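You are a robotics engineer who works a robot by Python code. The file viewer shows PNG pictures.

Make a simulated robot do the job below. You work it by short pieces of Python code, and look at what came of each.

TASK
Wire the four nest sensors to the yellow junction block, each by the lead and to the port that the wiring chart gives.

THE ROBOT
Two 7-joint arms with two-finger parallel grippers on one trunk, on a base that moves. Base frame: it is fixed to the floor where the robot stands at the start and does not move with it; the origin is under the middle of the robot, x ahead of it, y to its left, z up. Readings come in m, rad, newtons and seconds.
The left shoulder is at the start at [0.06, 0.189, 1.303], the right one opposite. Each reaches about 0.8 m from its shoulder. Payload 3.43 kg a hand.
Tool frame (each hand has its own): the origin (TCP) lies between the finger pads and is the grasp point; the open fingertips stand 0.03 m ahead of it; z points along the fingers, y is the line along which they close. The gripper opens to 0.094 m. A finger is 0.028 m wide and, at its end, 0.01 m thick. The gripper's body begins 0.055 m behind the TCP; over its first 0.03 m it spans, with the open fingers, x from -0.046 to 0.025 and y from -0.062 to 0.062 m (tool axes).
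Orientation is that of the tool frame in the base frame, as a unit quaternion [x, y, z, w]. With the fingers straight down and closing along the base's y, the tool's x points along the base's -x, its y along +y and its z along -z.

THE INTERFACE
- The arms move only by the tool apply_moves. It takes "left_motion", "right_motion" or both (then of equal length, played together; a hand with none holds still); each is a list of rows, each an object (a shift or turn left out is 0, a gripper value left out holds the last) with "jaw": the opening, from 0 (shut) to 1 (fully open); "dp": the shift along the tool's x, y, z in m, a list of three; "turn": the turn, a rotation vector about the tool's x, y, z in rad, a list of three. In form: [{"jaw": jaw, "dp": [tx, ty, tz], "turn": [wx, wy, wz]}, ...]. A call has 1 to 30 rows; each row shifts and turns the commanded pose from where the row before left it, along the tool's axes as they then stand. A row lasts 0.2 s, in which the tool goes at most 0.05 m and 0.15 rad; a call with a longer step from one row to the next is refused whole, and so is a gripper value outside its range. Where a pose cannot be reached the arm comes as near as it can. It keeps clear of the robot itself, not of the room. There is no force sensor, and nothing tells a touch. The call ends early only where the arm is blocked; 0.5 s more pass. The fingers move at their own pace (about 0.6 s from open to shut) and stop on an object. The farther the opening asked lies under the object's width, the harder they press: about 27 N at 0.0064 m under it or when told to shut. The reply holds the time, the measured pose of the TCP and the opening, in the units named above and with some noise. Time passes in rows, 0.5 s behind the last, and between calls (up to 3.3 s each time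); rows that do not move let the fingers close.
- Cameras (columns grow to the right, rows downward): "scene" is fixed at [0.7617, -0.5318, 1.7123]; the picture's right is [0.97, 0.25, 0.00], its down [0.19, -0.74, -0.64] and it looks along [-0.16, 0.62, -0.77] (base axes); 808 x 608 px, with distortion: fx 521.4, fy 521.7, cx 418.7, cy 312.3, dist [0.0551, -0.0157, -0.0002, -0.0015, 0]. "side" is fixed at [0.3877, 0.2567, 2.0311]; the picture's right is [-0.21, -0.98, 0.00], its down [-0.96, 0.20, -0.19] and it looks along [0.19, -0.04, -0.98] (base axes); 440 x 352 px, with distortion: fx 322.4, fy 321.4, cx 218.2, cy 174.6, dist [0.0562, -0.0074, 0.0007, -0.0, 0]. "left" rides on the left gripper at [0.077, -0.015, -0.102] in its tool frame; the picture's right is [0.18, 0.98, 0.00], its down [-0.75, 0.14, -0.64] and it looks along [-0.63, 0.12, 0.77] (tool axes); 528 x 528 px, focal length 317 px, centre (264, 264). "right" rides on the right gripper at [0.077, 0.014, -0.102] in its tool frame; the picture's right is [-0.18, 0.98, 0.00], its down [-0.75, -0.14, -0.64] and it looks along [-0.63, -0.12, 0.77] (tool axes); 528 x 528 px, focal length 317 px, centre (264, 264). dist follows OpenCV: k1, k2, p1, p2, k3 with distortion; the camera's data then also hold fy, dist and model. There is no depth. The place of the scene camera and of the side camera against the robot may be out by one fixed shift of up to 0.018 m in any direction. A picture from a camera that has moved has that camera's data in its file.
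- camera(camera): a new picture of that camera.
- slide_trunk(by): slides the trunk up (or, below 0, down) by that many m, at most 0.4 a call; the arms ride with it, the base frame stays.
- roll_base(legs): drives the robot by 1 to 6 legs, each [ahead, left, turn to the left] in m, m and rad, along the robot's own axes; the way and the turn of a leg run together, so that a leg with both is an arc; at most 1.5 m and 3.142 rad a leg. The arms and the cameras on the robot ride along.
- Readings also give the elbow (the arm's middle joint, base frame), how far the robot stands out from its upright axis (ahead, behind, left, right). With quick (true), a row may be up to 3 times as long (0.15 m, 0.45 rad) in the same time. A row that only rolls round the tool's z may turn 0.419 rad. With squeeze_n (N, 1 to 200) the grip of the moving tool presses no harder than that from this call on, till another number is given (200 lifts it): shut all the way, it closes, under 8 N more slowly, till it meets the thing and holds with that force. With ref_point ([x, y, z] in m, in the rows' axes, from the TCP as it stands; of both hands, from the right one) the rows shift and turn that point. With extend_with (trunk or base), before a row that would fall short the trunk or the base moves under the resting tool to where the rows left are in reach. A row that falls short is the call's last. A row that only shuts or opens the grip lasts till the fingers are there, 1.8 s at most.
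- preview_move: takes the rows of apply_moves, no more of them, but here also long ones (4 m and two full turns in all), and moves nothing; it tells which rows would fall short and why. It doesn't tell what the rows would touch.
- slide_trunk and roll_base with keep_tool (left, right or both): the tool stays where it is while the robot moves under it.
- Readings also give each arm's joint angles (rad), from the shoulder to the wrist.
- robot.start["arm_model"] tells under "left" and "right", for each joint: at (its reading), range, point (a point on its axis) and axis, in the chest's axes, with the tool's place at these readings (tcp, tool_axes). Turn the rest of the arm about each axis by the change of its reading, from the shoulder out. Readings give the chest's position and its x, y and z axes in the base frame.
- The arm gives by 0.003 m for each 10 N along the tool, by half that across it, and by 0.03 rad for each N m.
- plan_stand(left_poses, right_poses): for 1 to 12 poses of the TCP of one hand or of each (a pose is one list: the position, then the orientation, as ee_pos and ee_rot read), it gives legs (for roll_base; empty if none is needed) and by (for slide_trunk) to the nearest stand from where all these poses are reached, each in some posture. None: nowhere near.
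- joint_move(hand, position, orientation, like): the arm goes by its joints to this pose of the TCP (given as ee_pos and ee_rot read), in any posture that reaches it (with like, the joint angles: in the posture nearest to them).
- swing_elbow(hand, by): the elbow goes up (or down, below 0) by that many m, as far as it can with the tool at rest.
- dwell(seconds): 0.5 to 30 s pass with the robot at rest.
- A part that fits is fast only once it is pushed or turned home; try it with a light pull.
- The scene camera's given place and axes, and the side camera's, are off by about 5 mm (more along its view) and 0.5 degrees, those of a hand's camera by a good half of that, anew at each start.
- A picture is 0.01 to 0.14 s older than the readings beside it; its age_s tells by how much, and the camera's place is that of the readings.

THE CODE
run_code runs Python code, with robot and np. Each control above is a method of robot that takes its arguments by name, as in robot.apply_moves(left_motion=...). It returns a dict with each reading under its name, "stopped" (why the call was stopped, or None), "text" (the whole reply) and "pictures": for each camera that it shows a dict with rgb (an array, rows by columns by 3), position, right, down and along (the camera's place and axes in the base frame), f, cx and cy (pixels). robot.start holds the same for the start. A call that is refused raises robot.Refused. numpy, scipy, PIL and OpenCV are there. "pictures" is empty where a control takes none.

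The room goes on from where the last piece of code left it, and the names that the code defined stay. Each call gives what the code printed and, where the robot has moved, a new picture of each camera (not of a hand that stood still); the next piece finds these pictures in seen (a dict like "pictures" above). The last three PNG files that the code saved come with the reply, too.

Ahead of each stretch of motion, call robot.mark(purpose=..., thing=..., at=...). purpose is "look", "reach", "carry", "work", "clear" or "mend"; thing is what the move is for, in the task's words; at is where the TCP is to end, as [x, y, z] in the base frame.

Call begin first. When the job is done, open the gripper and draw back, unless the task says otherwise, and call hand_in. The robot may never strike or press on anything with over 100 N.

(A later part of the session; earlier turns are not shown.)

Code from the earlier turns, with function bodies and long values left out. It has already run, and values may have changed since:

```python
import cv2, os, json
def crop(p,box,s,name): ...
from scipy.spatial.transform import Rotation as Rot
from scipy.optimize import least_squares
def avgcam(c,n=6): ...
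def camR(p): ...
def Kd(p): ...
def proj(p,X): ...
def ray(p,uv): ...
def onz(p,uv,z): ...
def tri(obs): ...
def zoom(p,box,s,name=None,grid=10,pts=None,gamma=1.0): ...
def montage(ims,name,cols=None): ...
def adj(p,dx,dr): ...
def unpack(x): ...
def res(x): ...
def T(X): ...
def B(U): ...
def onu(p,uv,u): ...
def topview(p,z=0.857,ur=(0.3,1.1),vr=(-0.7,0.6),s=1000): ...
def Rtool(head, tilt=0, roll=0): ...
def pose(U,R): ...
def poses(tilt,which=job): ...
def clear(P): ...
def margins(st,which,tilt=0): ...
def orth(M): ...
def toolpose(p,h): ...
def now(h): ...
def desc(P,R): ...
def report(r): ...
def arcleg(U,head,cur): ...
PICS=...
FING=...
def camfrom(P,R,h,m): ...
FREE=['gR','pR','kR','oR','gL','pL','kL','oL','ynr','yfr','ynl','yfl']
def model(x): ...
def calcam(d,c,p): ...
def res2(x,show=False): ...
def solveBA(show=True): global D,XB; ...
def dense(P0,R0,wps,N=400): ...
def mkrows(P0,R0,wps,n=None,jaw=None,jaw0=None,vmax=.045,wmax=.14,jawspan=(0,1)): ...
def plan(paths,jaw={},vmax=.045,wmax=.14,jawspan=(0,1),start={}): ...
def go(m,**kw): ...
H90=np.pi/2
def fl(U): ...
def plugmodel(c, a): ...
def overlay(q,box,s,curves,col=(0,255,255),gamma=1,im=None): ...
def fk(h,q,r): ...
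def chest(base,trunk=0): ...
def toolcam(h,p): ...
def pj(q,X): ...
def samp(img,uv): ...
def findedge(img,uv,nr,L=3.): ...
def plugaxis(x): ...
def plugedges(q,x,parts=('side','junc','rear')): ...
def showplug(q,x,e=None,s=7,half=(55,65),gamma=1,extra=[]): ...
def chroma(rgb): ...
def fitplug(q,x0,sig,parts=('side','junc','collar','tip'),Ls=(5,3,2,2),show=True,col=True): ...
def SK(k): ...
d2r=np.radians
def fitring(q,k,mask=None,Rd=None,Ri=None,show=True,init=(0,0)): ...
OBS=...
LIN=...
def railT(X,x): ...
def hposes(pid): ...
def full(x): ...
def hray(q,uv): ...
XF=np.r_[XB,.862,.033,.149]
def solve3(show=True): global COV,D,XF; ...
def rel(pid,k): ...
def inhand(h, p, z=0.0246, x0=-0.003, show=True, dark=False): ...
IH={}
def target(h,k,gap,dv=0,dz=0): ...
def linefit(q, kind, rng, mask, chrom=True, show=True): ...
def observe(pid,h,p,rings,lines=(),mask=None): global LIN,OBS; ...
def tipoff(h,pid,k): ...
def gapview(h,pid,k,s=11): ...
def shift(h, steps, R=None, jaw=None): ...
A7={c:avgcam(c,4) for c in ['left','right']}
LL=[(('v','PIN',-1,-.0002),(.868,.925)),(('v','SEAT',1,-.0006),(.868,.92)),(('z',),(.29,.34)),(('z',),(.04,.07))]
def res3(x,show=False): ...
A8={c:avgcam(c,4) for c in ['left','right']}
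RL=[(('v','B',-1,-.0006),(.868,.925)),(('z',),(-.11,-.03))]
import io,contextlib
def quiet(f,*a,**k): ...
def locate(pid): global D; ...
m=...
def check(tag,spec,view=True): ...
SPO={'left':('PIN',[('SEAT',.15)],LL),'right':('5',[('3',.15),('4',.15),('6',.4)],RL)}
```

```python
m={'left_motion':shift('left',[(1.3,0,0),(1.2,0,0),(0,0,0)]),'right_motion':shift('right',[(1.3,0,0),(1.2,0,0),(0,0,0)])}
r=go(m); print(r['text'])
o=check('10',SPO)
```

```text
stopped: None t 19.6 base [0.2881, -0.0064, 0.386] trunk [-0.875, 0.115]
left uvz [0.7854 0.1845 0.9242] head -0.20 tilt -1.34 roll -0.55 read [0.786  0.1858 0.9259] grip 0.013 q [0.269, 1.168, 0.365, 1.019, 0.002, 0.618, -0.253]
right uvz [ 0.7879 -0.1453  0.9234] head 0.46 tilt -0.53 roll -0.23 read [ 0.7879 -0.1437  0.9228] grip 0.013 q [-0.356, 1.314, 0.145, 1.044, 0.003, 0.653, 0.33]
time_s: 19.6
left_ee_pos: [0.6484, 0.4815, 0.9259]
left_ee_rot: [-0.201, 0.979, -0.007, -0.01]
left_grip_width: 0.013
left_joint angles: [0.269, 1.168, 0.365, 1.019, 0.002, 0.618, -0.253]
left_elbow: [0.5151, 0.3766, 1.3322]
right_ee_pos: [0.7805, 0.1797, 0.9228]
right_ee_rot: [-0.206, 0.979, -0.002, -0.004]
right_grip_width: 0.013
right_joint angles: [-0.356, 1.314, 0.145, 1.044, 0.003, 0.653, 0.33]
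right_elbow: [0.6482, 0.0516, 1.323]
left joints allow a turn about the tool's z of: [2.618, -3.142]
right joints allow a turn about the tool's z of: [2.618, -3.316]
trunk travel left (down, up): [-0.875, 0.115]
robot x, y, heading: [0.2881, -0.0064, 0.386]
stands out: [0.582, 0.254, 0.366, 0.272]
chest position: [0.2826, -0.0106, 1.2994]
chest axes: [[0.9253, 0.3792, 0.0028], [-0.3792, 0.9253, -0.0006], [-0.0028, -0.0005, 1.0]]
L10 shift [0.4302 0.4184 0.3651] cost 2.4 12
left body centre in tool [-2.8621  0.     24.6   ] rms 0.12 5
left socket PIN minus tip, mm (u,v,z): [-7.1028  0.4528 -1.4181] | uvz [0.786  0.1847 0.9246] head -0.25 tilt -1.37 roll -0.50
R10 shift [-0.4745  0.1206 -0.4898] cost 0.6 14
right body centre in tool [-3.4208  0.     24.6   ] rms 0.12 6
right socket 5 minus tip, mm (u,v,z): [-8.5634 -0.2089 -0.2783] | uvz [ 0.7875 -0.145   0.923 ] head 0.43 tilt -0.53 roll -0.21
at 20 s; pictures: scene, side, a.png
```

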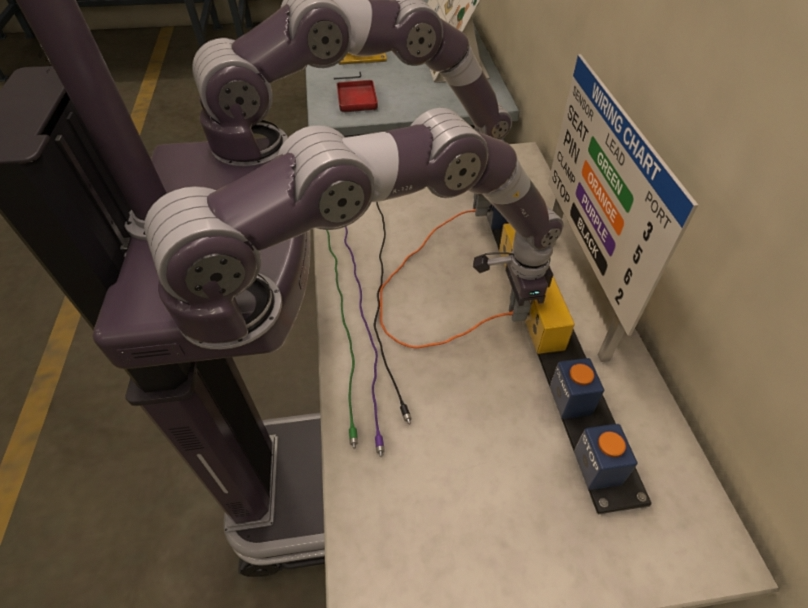

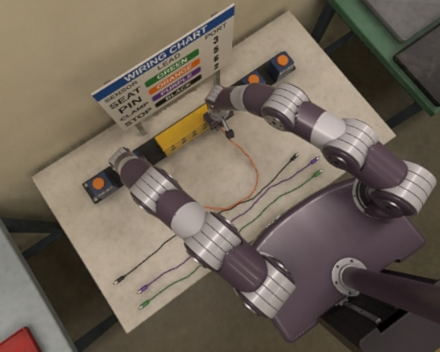

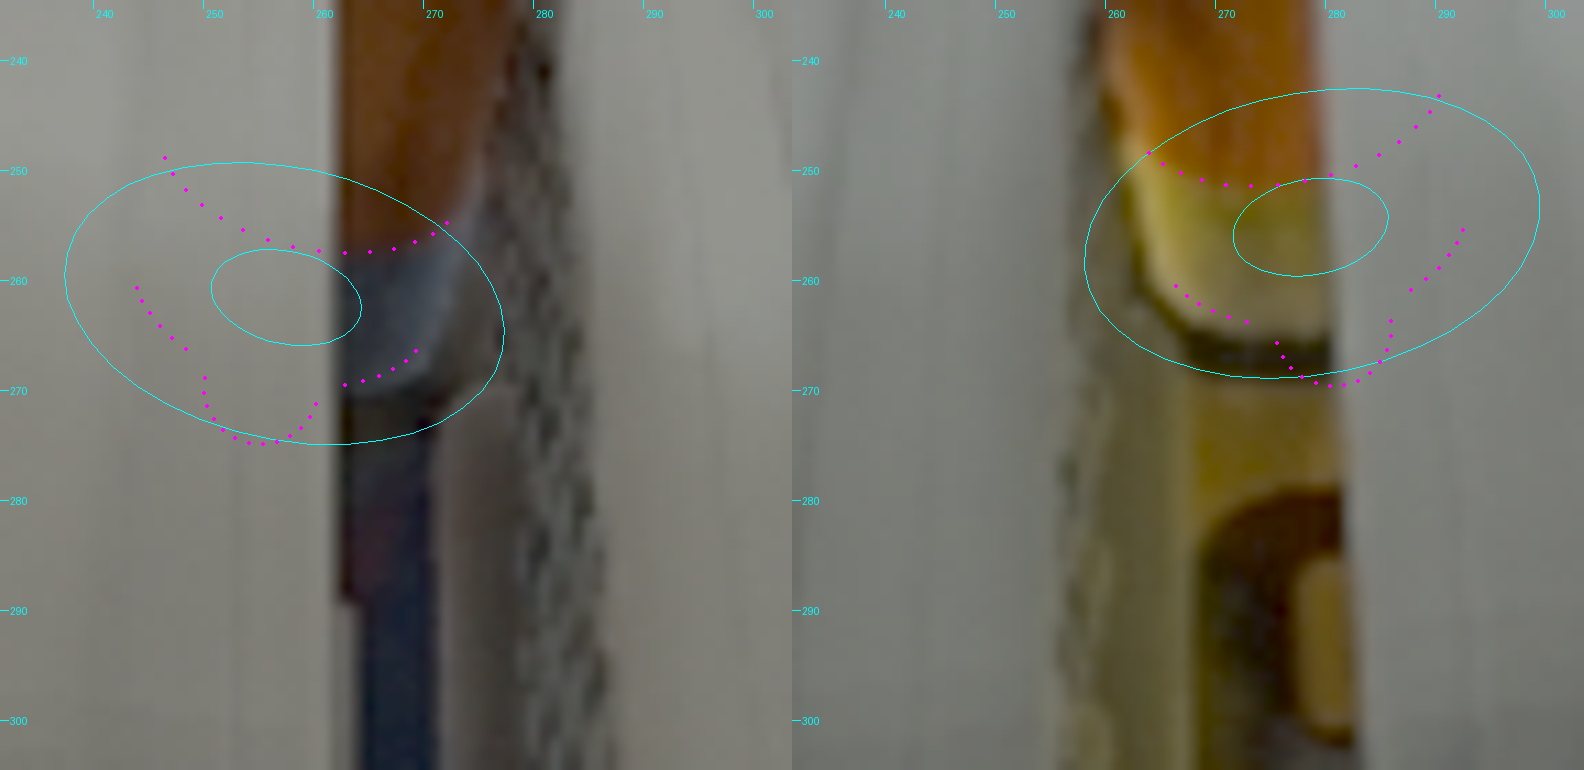

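```python
def seat(pid,k,show=True):
    h,p=PICS[pid]; q=D['cam'][pid]; img=np.log(p['rgb'].astype(float)+12)*60
    lo,hi={'left':(263.3,269.5),'right':(268,278.5)}[h]
    a=B([np.cos(XF[28]),np.sin(XF[28]),0]); e2=B([-np.sin(XF[28]),np.cos(XF[28]),0]); th=np.linspace(-1.3,1.3,60)[:,None]; out=[]
    for s0,rad,L in [(-.0085,.007,4),(-.0002,.007,2.2),(0,.01045,1.6)]:
        s=s0
        for it in range(2):
            arc=lambda s:pj(q,D['pts']['s'+k]+a*s+rad*(np.cos(th)*np.array([0,0,1.])+np.sin(th)*e2))
            uv=arc(s); nr=np.tile([0,1.],(len(uv),1)); e,g,ok=findedge(img,uv,nr,L); ok&=(uv[:,0]>lo)&(uv[:,0]<hi)
            if ok.sum()<2: s=np.nan; break
            C=arc(s); C2=arc(s+.001); o=np.argsort(C[:,0]); dy=np.interp(e[ok,0],C2[o,0],C2[o,1])-uv[ok,1]
            s+=np.median((e[ok,1]-uv[ok,1])/dy)*.001
        out.append(s*1000)
    if show: print(pid,k,'junction %.2f collar front %.2f disc edge %.2f mm (rel. to face)'%tuple(out))
    return out
for pid,k in [('L9','PIN'),('L10','PIN'),('R9','5'),('R10','5')]: seat(pid,k)
montage([zoom(PICS[p][1],(248,240,292,292),14,gamma=.4) for p in ['L10','R10']],'a.png')
```

```text
L9 PIN junction -8.44 collar front 0.60 disc edge 0.48 mm (rel. to face)
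L10 PIN junction -8.17 collar front 0.64 disc edge 0.49 mm (rel. to face)
R9 5 junction -9.15 collar front -0.40 disc edge 0.09 mm (rel. to face)
R10 5 junction -7.87 collar front 0.90 disc edge 0.16 mm (rel. to face)
at 20 s; pictures: a.png
```

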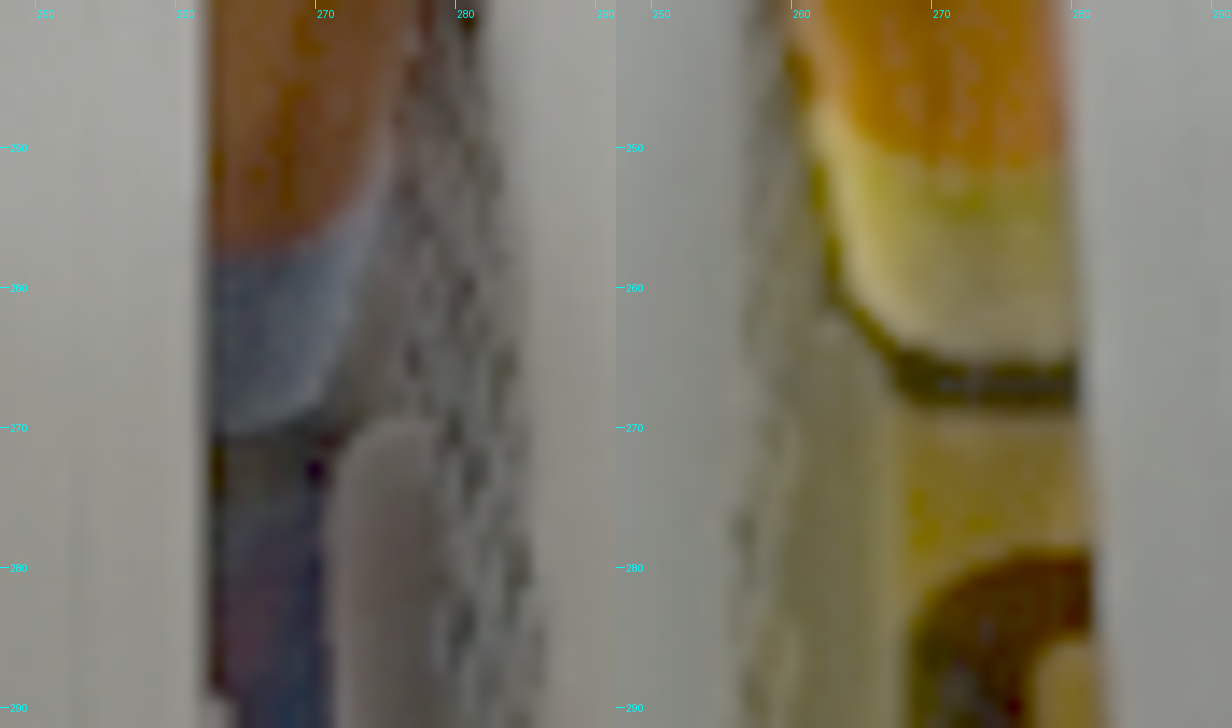

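```python
m={'left_motion':shift('left',[(-3,0,0),(-3,0,0),(-2.5,0,0),(-1.5,0,0),(-1.2,0,0),(-.8,0,0)]),
   'right_motion':shift('right',[(0,0,0),(0,0,0),(-2.6,0,0),(-3,0,0),(-2.6,0,0),(-1.4,0,0)])}
robot.mark(purpose='work',thing='orange plugs, light pull',at=fl(target('right','5',-.0086)[0]))
r=go(m); print(r['chest position'],r['chest axes'][0])
o=check('11',SPO); seat('L11','PIN'); seat('R11','5')
```

```text
stopped: None t 21.0 base [0.2884, -0.0063, 0.386] trunk [-0.875, 0.115]
left uvz [0.7853 0.1859 0.9229] head -0.22 tilt -0.37 roll 0.02 read [0.7855 0.1857 0.9255] grip 0.013 q [0.271, 1.124, 0.396, 1.065, 0.0, 0.562, -0.257]
right uvz [ 0.7883 -0.1454  0.9232] head 0.51 tilt 0.29 roll 0.11 read [ 0.7877 -0.1439  0.9225] grip 0.013 q [-0.36, 1.274, 0.169, 1.093, 0.002, 0.6, 0.332]
[0.2896, -0.0076, 1.2995] [0.9255, 0.3788, -0.002]
L11 shift [ 0.9154 -1.0533  0.6127] cost 2.8 12
left body centre in tool [-2.8556  0.     24.6   ] rms 0.11 5
left socket PIN minus tip, mm (u,v,z): [-7.2808  0.2891 -0.9232] | uvz [0.7857 0.1846 0.9235] head -0.21 tilt -0.39 roll 0.03
R11 shift [-1.1622 -0.3153 -0.6526] cost 1.1 14
right body centre in tool [-3.4331  0.     24.6   ] rms 0.11 6
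right socket 5 minus tip, mm (u,v,z): [-8.5968 -0.1947 -0.2813] | uvz [ 0.7872 -0.1452  0.9225] head 0.52 tilt 0.28 roll 0.11
L11 PIN junction -8.62 collar front 0.35 disc edge 0.37 mm (rel. to face)
R11 5 junction -8.08 collar front 0.74 disc edge 0.01 mm (rel. to face)
at 21 s; pictures: scene, side, a.png
```

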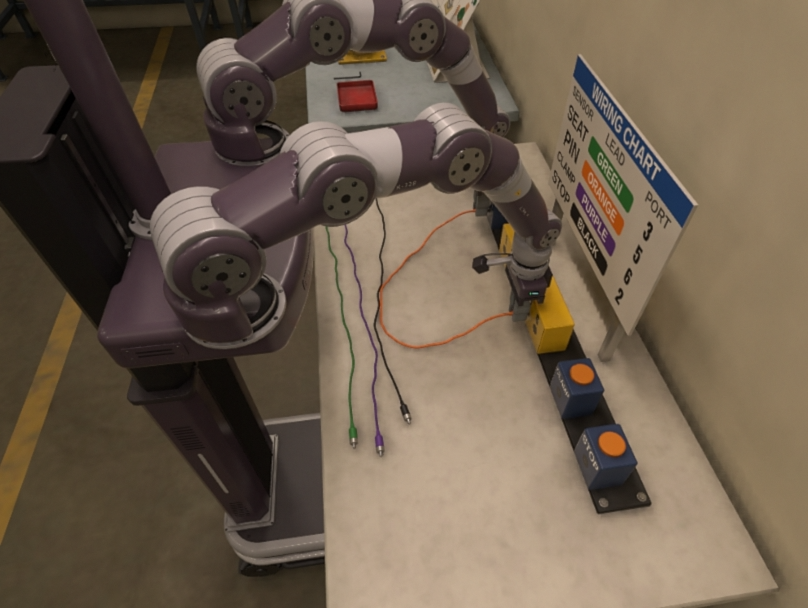

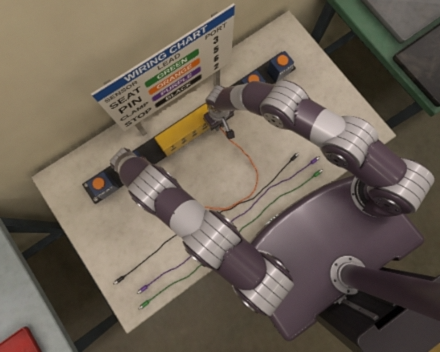

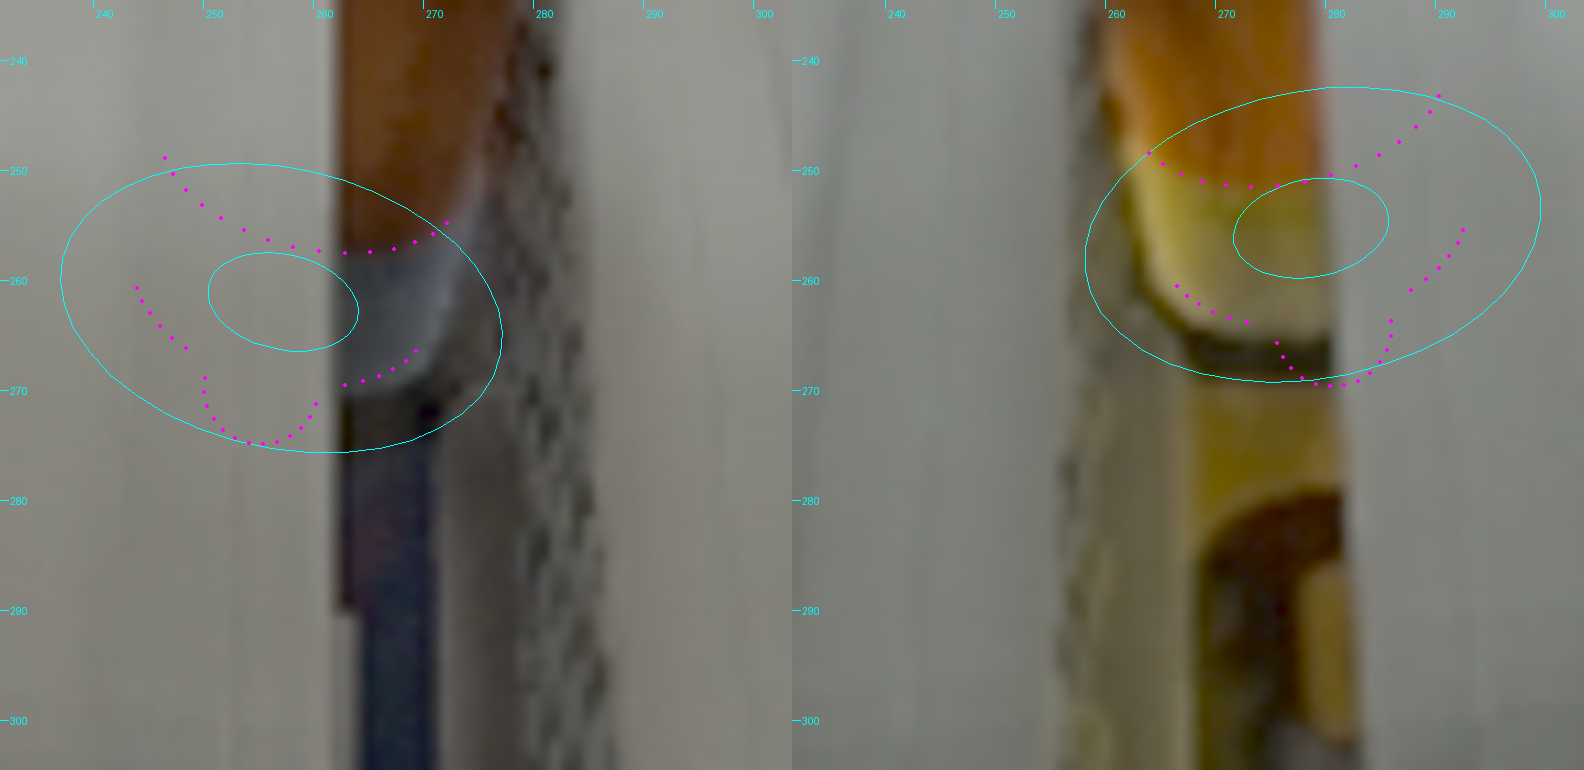

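```python
robot.mark(purpose='clear',thing='orange plugs',at=fl(target('right','5',-.0086)[0]))
m={'left_motion':[dict(shift('left',[(1,0,0)])[0],jaw=.17),{'jaw':.34}],'right_motion':[dict(shift('right',[(1,0,0)])[0],jaw=.17),{'jaw':.34}]}
r=go(m)
A12={c:avgcam(c,6) for c in ['left','right']}
montage([zoom(A12['left'],(228,195,300,290),11,gamma=.55),zoom(A12['right'],(240,190,312,285),11,gamma=.55)],'a.png')
```

```text
stopped: None t 21.5 base [0.2883, -0.0063, 0.386] trunk [-0.875, 0.115]
left uvz [0.7864 0.1859 0.921 ] head -0.21 tilt -0.47 roll -0.23 read [0.7874 0.1861 0.9218] grip 0.032 q [0.272, 1.131, 0.391, 1.058, 0.003, 0.567, -0.262]
right uvz [ 0.7878 -0.1463  0.9222] head 0.07 tilt 0.09 roll 0.07 read [ 0.7877 -0.1452  0.9216] grip 0.0321 q [-0.358, 1.272, 0.171, 1.094, 0.002, 0.599, 0.339]
at 21 s; pictures: scene, right, left, side, a.png
```

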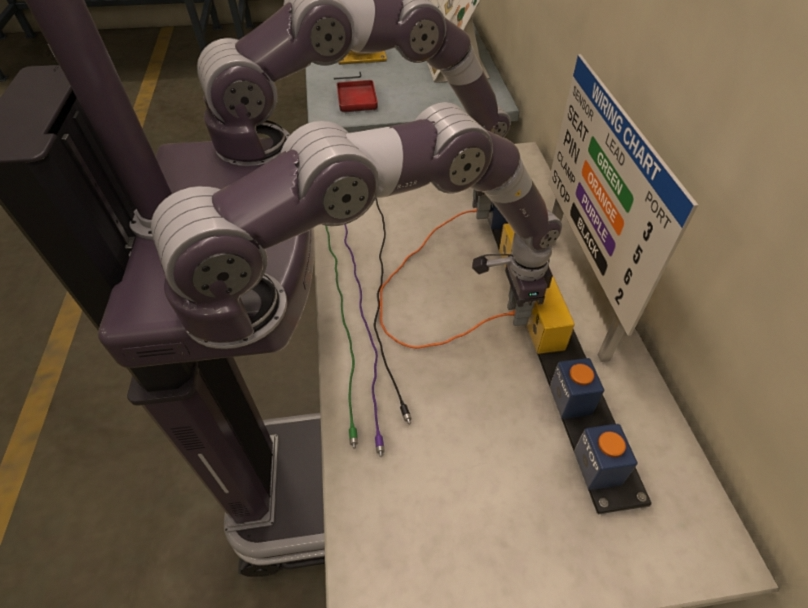

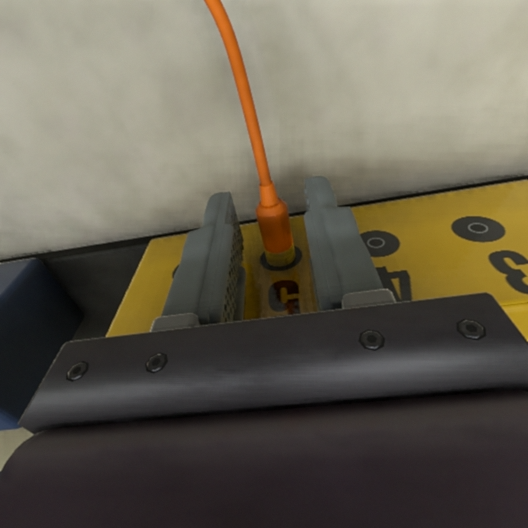

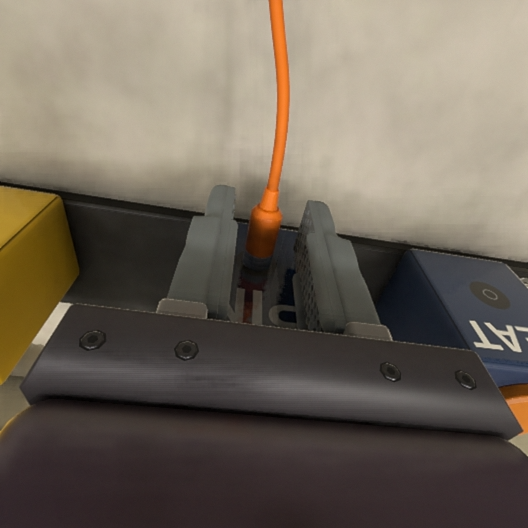

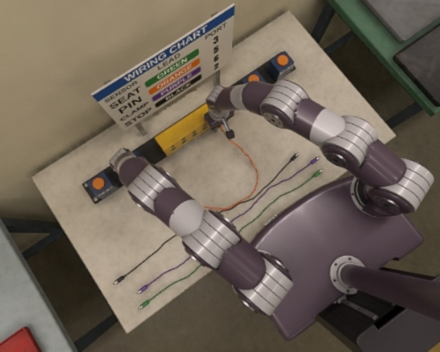

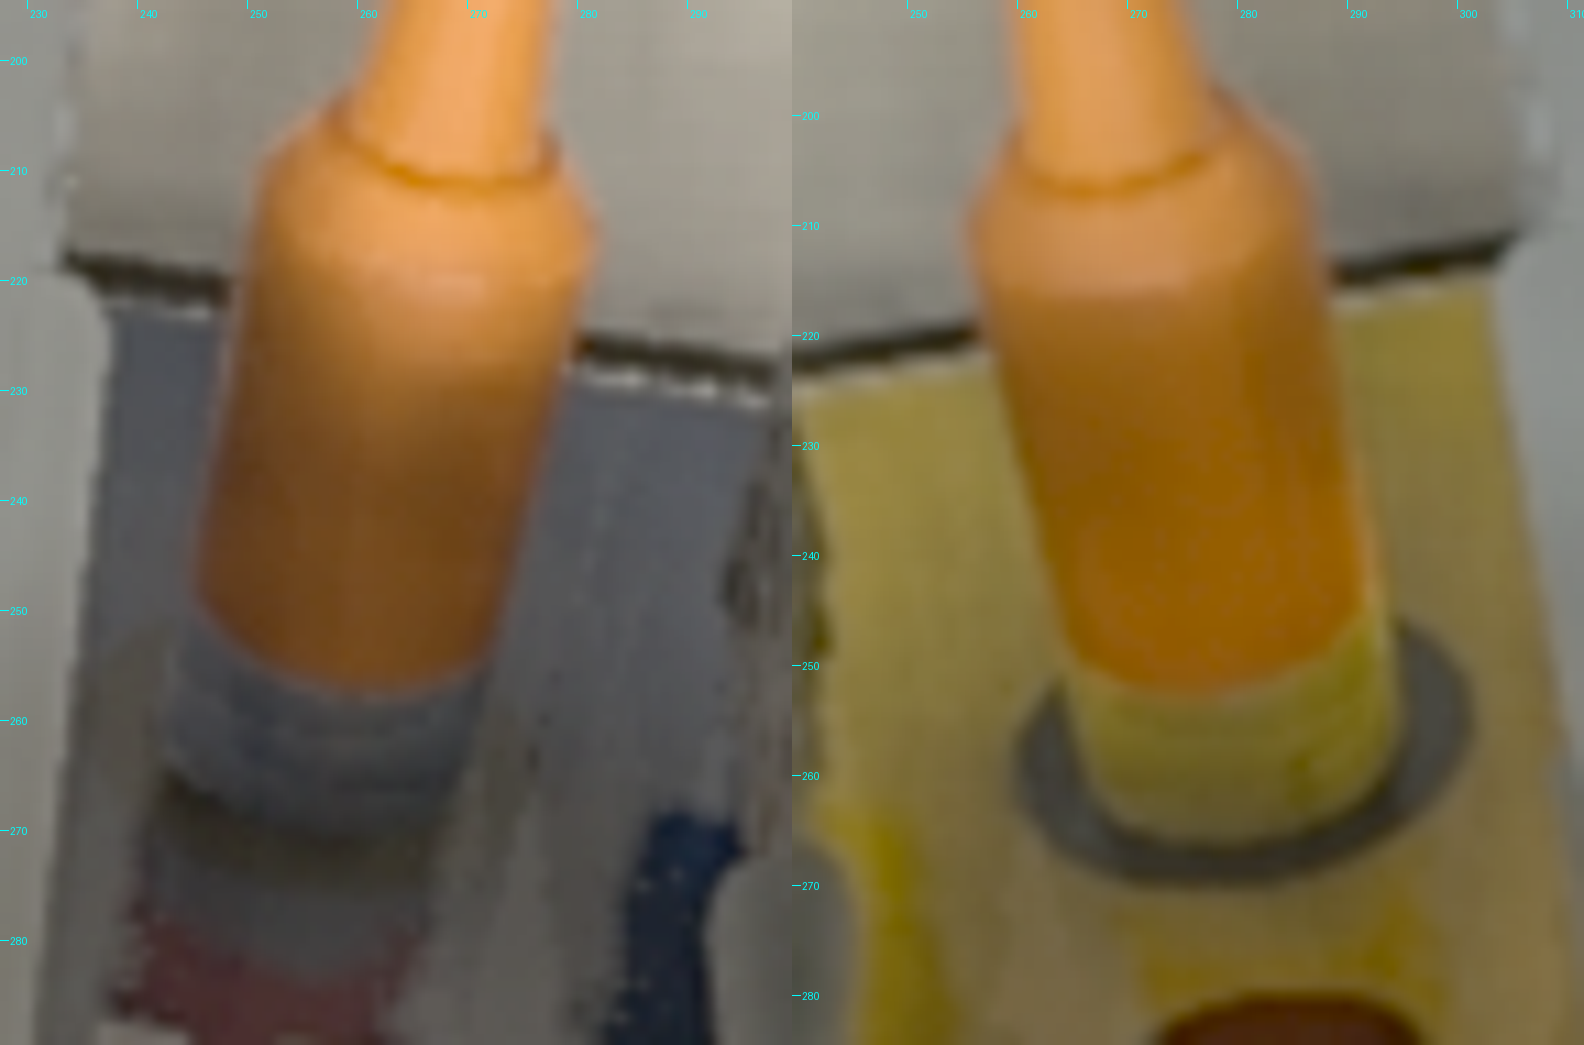

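```python
S={c:calcam(D,c,avgcam(c,6)) for c in ['scene','side']}
topview(S['scene'],z=.855,ur=(.35,.9),vr=(-.6,.55),s=1600).save('a.png'); topview(S['side'],z=.855,ur=(.35,.9),vr=(-.6,.55),s=1600).save('b.png')
zoom(S['scene'],(340,250,440,470),6,'c.png')
```

```text
at 21 s; pictures: a.png, b.png, c.png
```

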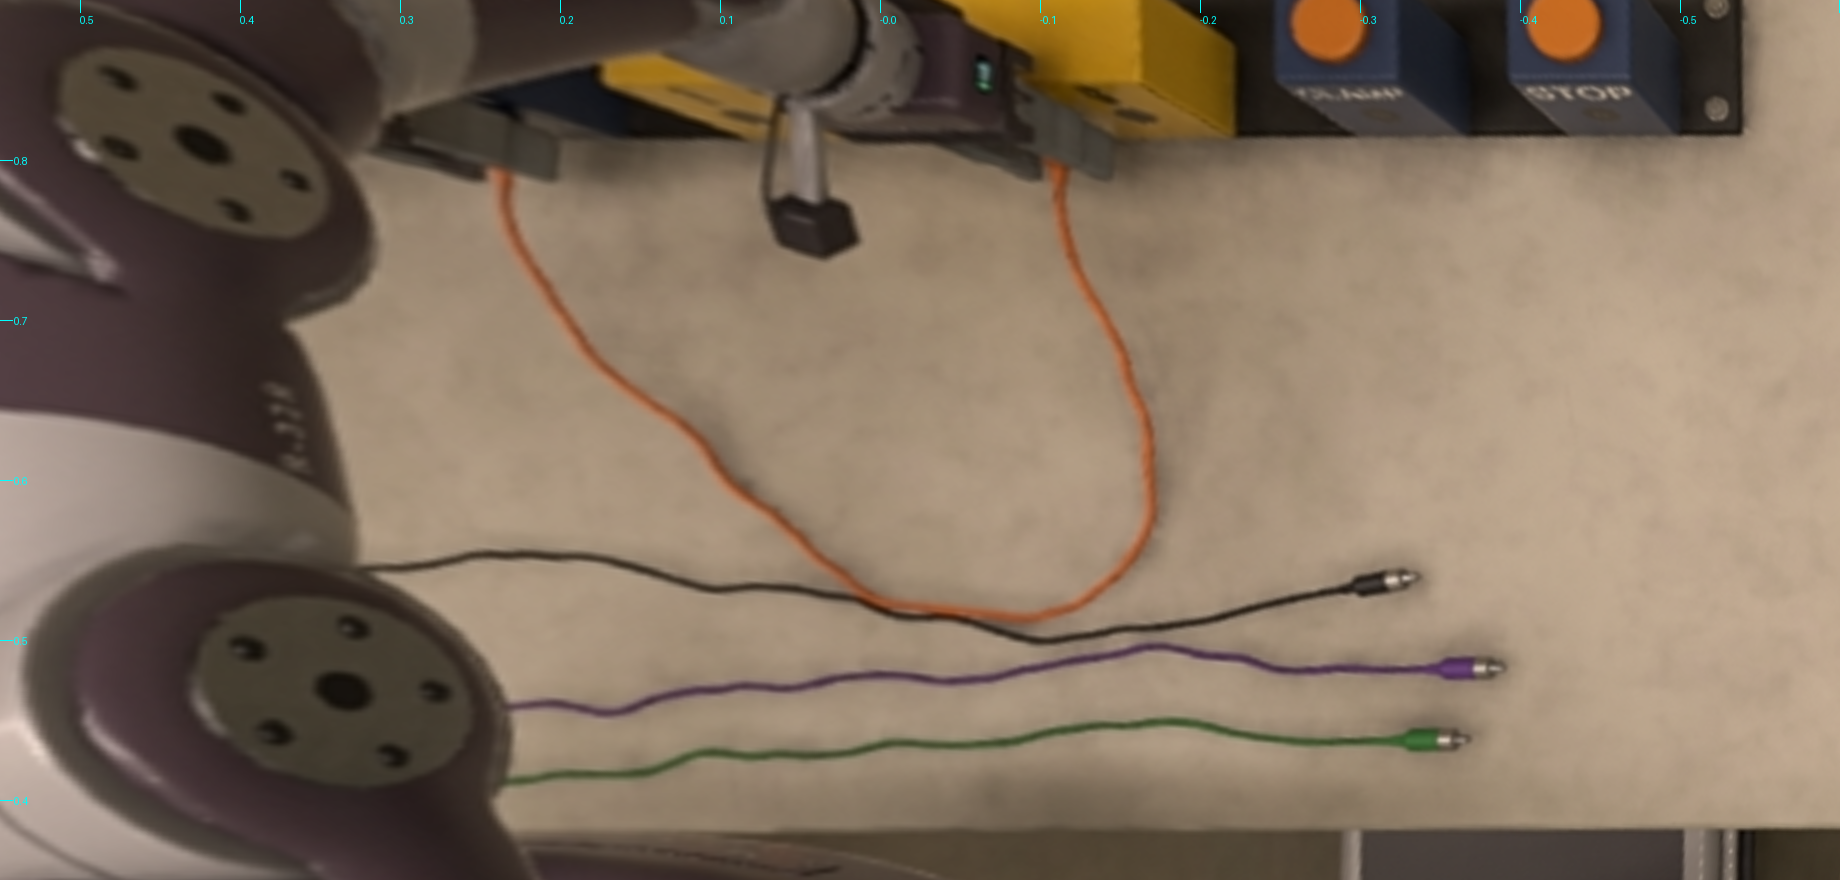

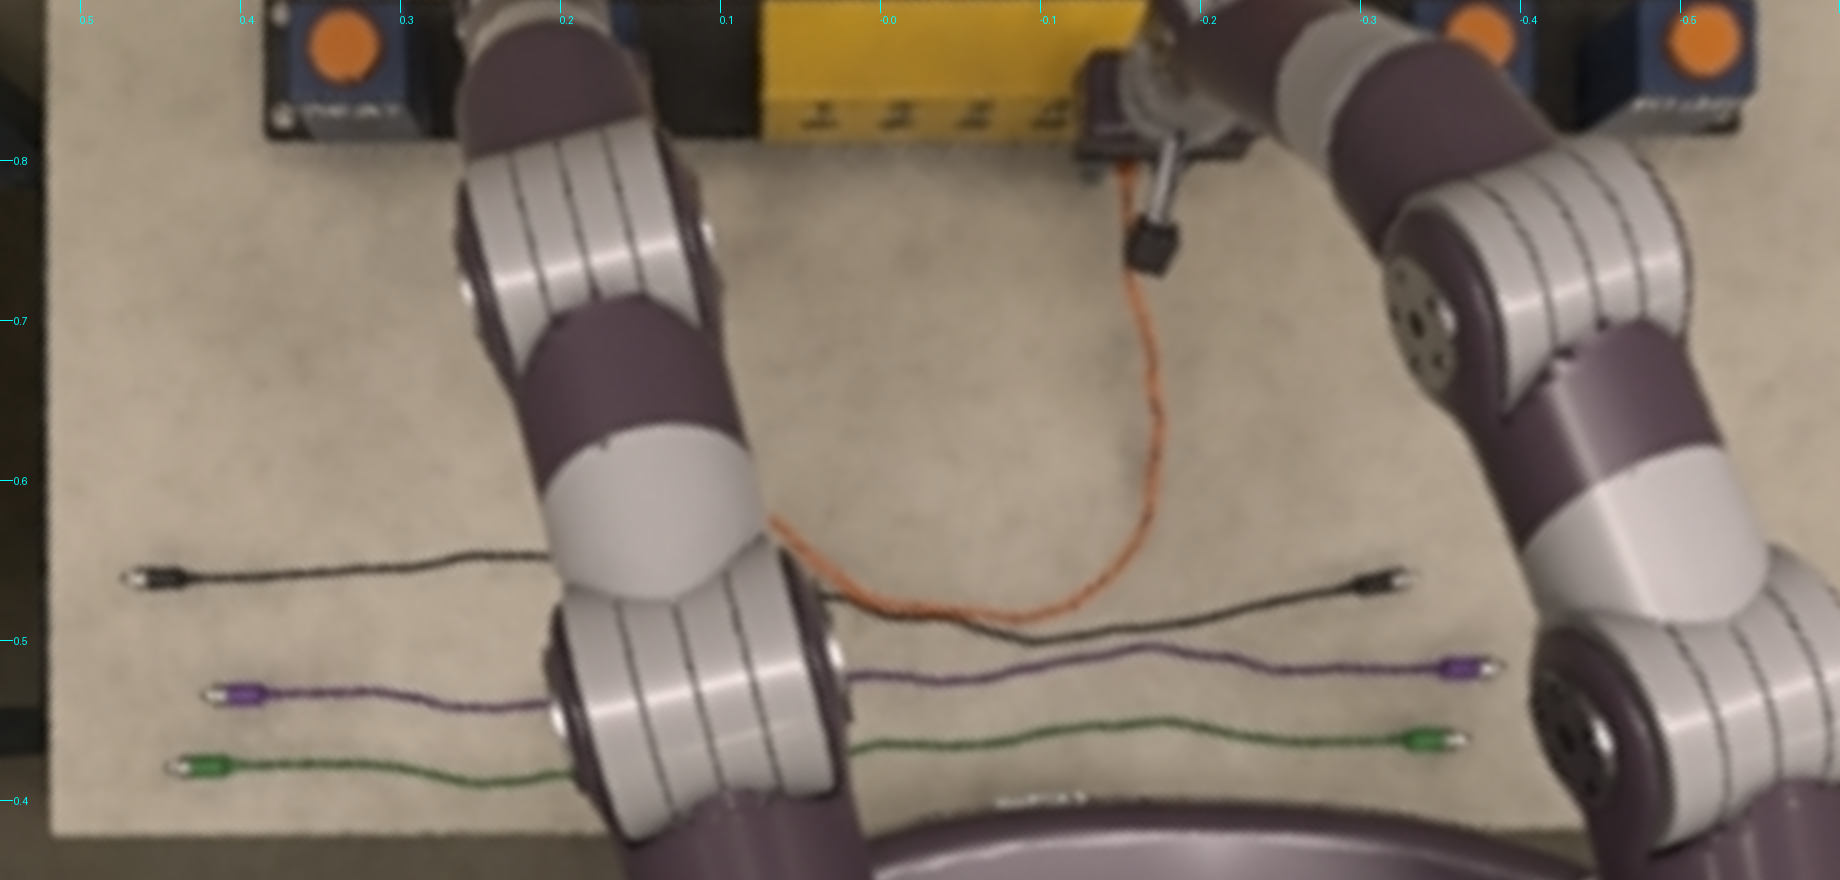

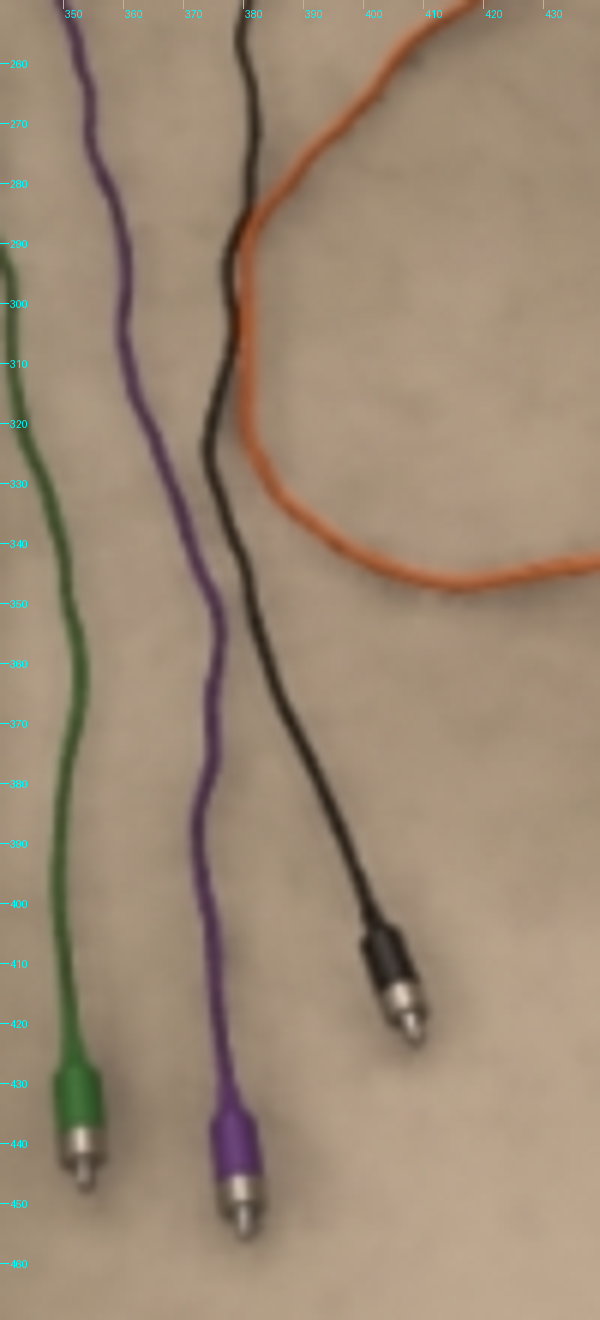

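```python
ZP=D['zp']; print(ZP)
def over(U,head,dz=.045,back=.003):
    a=np.array([np.cos(head),np.sin(head),0]); return np.array([U[0],U[1],ZP+.0245+dz])-back*a,Rtool(head)
PK={'left':([.5385,.445],H90),'right':([.536,-.3085],d2r(-82))}
def depart(h):
    P,R=now(h); U=T(P); return (U+[-.006,0,.03],Rtool(0))
paths={}
for h in PK:
    w0=depart(h); w2=over(*PK[h]); mid=(w0[0]+w2[0])/2; mid[2]=.965
    paths[h]=[w0,(mid,Rtool(PK[h][1]*.55)),w2]
m=plan(paths,jaw={'left':.36,'right':.36},vmax=.04)
print(len(m['left_motion'])); pv=robot.preview_move(**m); print(pv['text'])
def look_plug(h,U,head,col=True,p=None,s=7):
    p=p or avgcam(h,4); P,R=toolpose(p,h); q=toolcam(h,p)
    c=R.T@(B([U[0],U[1],ZP])-P); a=R.T@B([np.cos(head),np.sin(head),0]); x=np.r_[c,np.arctan2(a[1],-a[0]),-np.arcsin(a[2])]
    # coarse search, then edge fit with the height held at the table
    img=q['rgb'].astype(float); best=None
    uv0,nr=plugedges(q,x,('side','junc','tip'))
    gx=cv2.GaussianBlur(img,(0,0),1.0); gy=cv2.Sobel(gx,cv2.CV_64F,0,1)/8; gx=cv2.Sobel(gx,cv2.CV_64F,1,0)/8
    for dx in np.arange(-.008,.0081,.0005):
        for dy in np.arange(-.008,.0081,.0005):
            uv=uv0+(pj(q,c+[dx,dy,0])-pj(q,c)); sc=np.sqrt(np.linalg.norm(samp(gx,uv)*nr[:,:1]+samp(gy,uv)*nr[:,1:],axis=1)).sum()
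            if best is None or sc>best[0]: best=(sc,dx,dy)
    x[:2]+=best[1:]
    x,e=fitplug(q,x,[.01,.01,.0002,.1,.0005],Ls=(3,2,2),col=col)
    Wp=T(P+R@x[:3]); aw=T(R@plugaxis(x)); hd=np.arctan2(aw[1],aw[0]); print(h,'plug at',Wp,'head %.1f'%np.degrees(hd))
    return x,Wp,hd,showplug(q,x,e,s=s),(P,R)
if 'every row' in pv['text']:
    robot.mark(purpose='reach',thing='black lead, both plugs',at=fl(over(*PK['right'],dz=0)[0]))
    r=go(m)
    LP={h:look_plug(h,*PK[h],col=False) for h in PK}
    montage([LP[h][3] for h in PK],'a.png')
```

```text
0.8571934193806147
14
every row is in reach
stopped: None t 24.8 base [0.2882, -0.0064, 0.386] trunk [-0.875, 0.115]
left uvz [0.5317 0.44   0.9267] head 90.05 tilt 0.42 roll -0.31 read [0.5321 0.4413 0.9268] grip 0.0331 q [1.082, 0.955, 0.574, 1.216, 0.007, 0.387, 0.501]
right uvz [ 0.5356 -0.3066  0.9272] head -81.79 tilt -0.10 roll -0.26 read [ 0.5336 -0.3063  0.9285] grip 0.0331 q [-0.04, 0.782, 0.679, 2.016, -0.005, -0.332, 1.456]
plug in tool: xyz mm [-4.475  -4.9859 69.6159] yaw,pitch deg [ 0.3513 -0.4111] sd [0.1404 0.0396 0.2046] [0.1921 0.0297] rms 0.28
left plug at [0.5371 0.445  0.8571] head 90.4
plug in tool: xyz mm [-0.8837  0.0552 71.0235] yaw,pitch deg [1.7711 0.1028] sd [0.5094 0.069  0.902 ] [0.2163 0.0286] rms 0.41
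right plug at [ 0.5354 -0.3074  0.8562] head -80.0
at 25 s; pictures: scene, right, left, side, a.png
```

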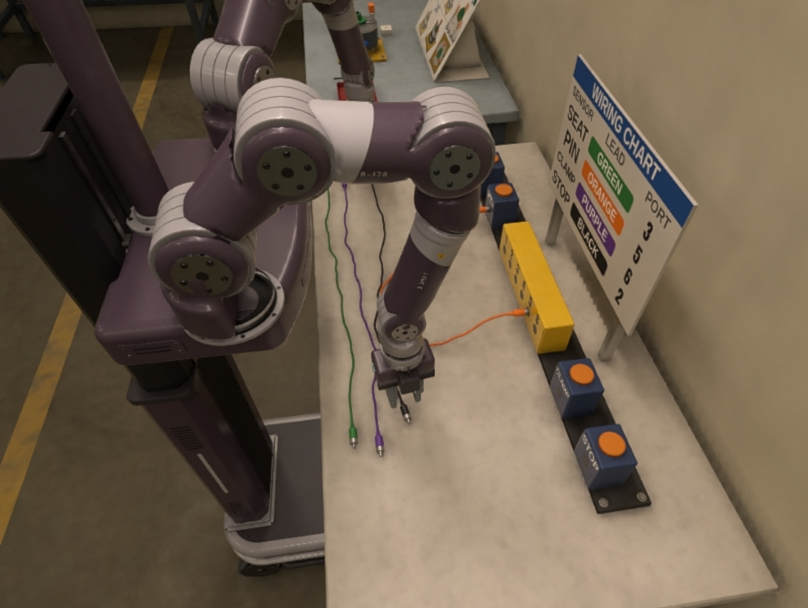

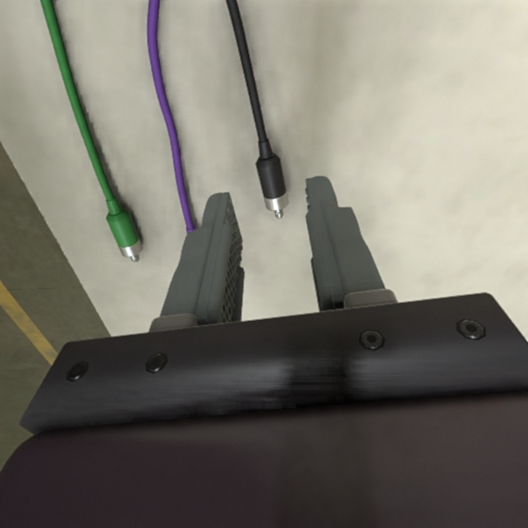

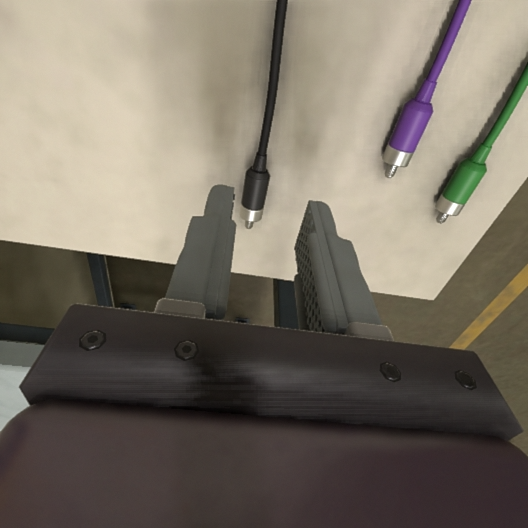

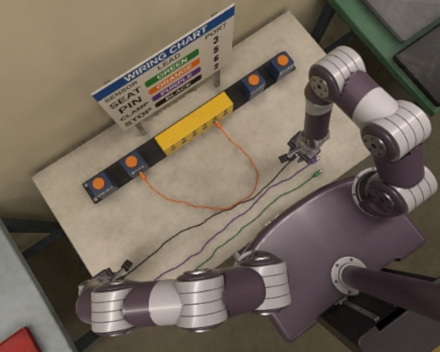

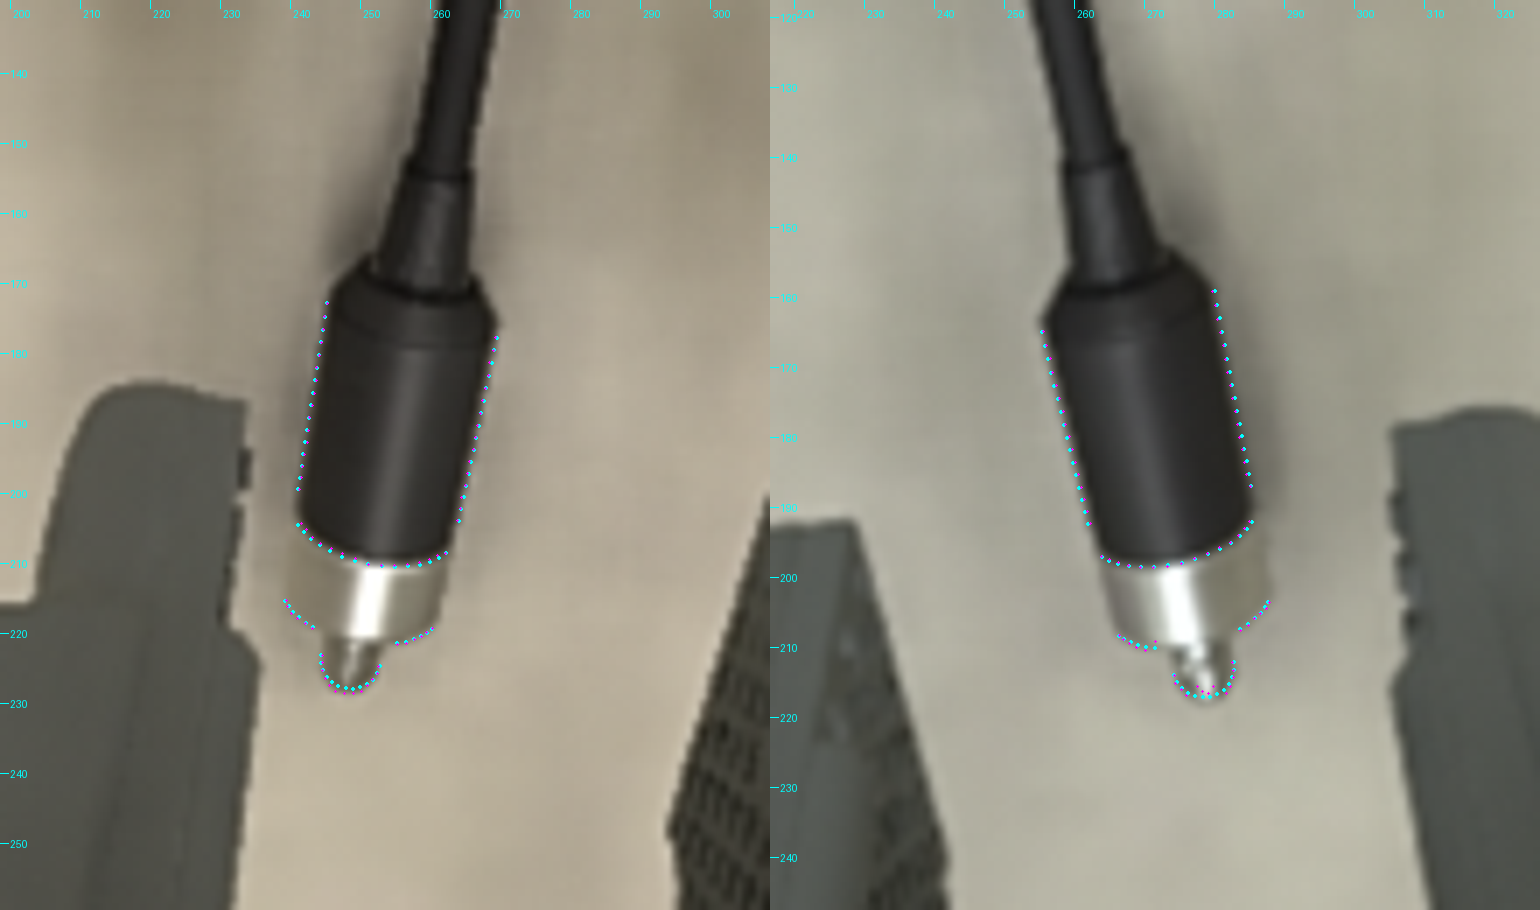

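```python
ZP=.8563; ZG=.8806
def descend(LP,jaw=.30,dz={}):
    paths={};start={}
    for h,(x,Wp,hd,_,st) in LP.items():
        a=np.array([np.cos(hd),np.sin(hd),0]); U=np.array([Wp[0],Wp[1],ZG+dz.get(h,0)])-.003*a
        U0=T(st[0]); paths[h]=[(np.array([U[0],U[1],U[2]+.015]),Rtool(hd)),(U,Rtool(hd))]; start[h]=st
    return plan(paths,jaw={h:jaw for h in LP},vmax=.018,start=start)
m=descend(LP); r=go(m)
LP2={h:look_plug(h,LP[h][1],LP[h][2],col=False) for h in LP}
montage([LP2[h][3] for h in LP2],'a.png')
```

```text
stopped: None t 26.6 base [0.2882, -0.0064, 0.386] trunk [-0.875, 0.115]
left uvz [0.5396 0.4424 0.88  ] head 90.57 tilt -0.24 roll 0.30 read [0.5399 0.4434 0.8815] grip 0.0276 q [1.068, 1.129, 0.536, 1.08, -0.003, 0.4, 0.534]
right uvz [ 0.5343 -0.3043  0.8818] head -80.28 tilt 0.27 roll -0.13 read [ 0.5345 -0.302   0.8803] grip 0.0282 q [-0.061, 0.948, 0.705, 1.866, 0.01, -0.377, 1.436]
plug in tool: xyz mm [-3.787   2.7723 26.8292] yaw,pitch deg [-0.5059  0.2557] sd [0.6167 0.1235 0.7299] [0.1902 0.0317] rms 0.70
left plug at [0.5366 0.446  0.8531] head 90.1
plug in tool: xyz mm [-6.0543 -0.8302 25.5926] yaw,pitch deg [ 0.3211 -0.2596] sd [0.1821 0.036  0.2065] [0.1613 0.0314] rms 0.43
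right plug at [ 0.5345 -0.3105  0.8562] head -80.0
at 27 s; pictures: scene, right, left, side, a.png
```

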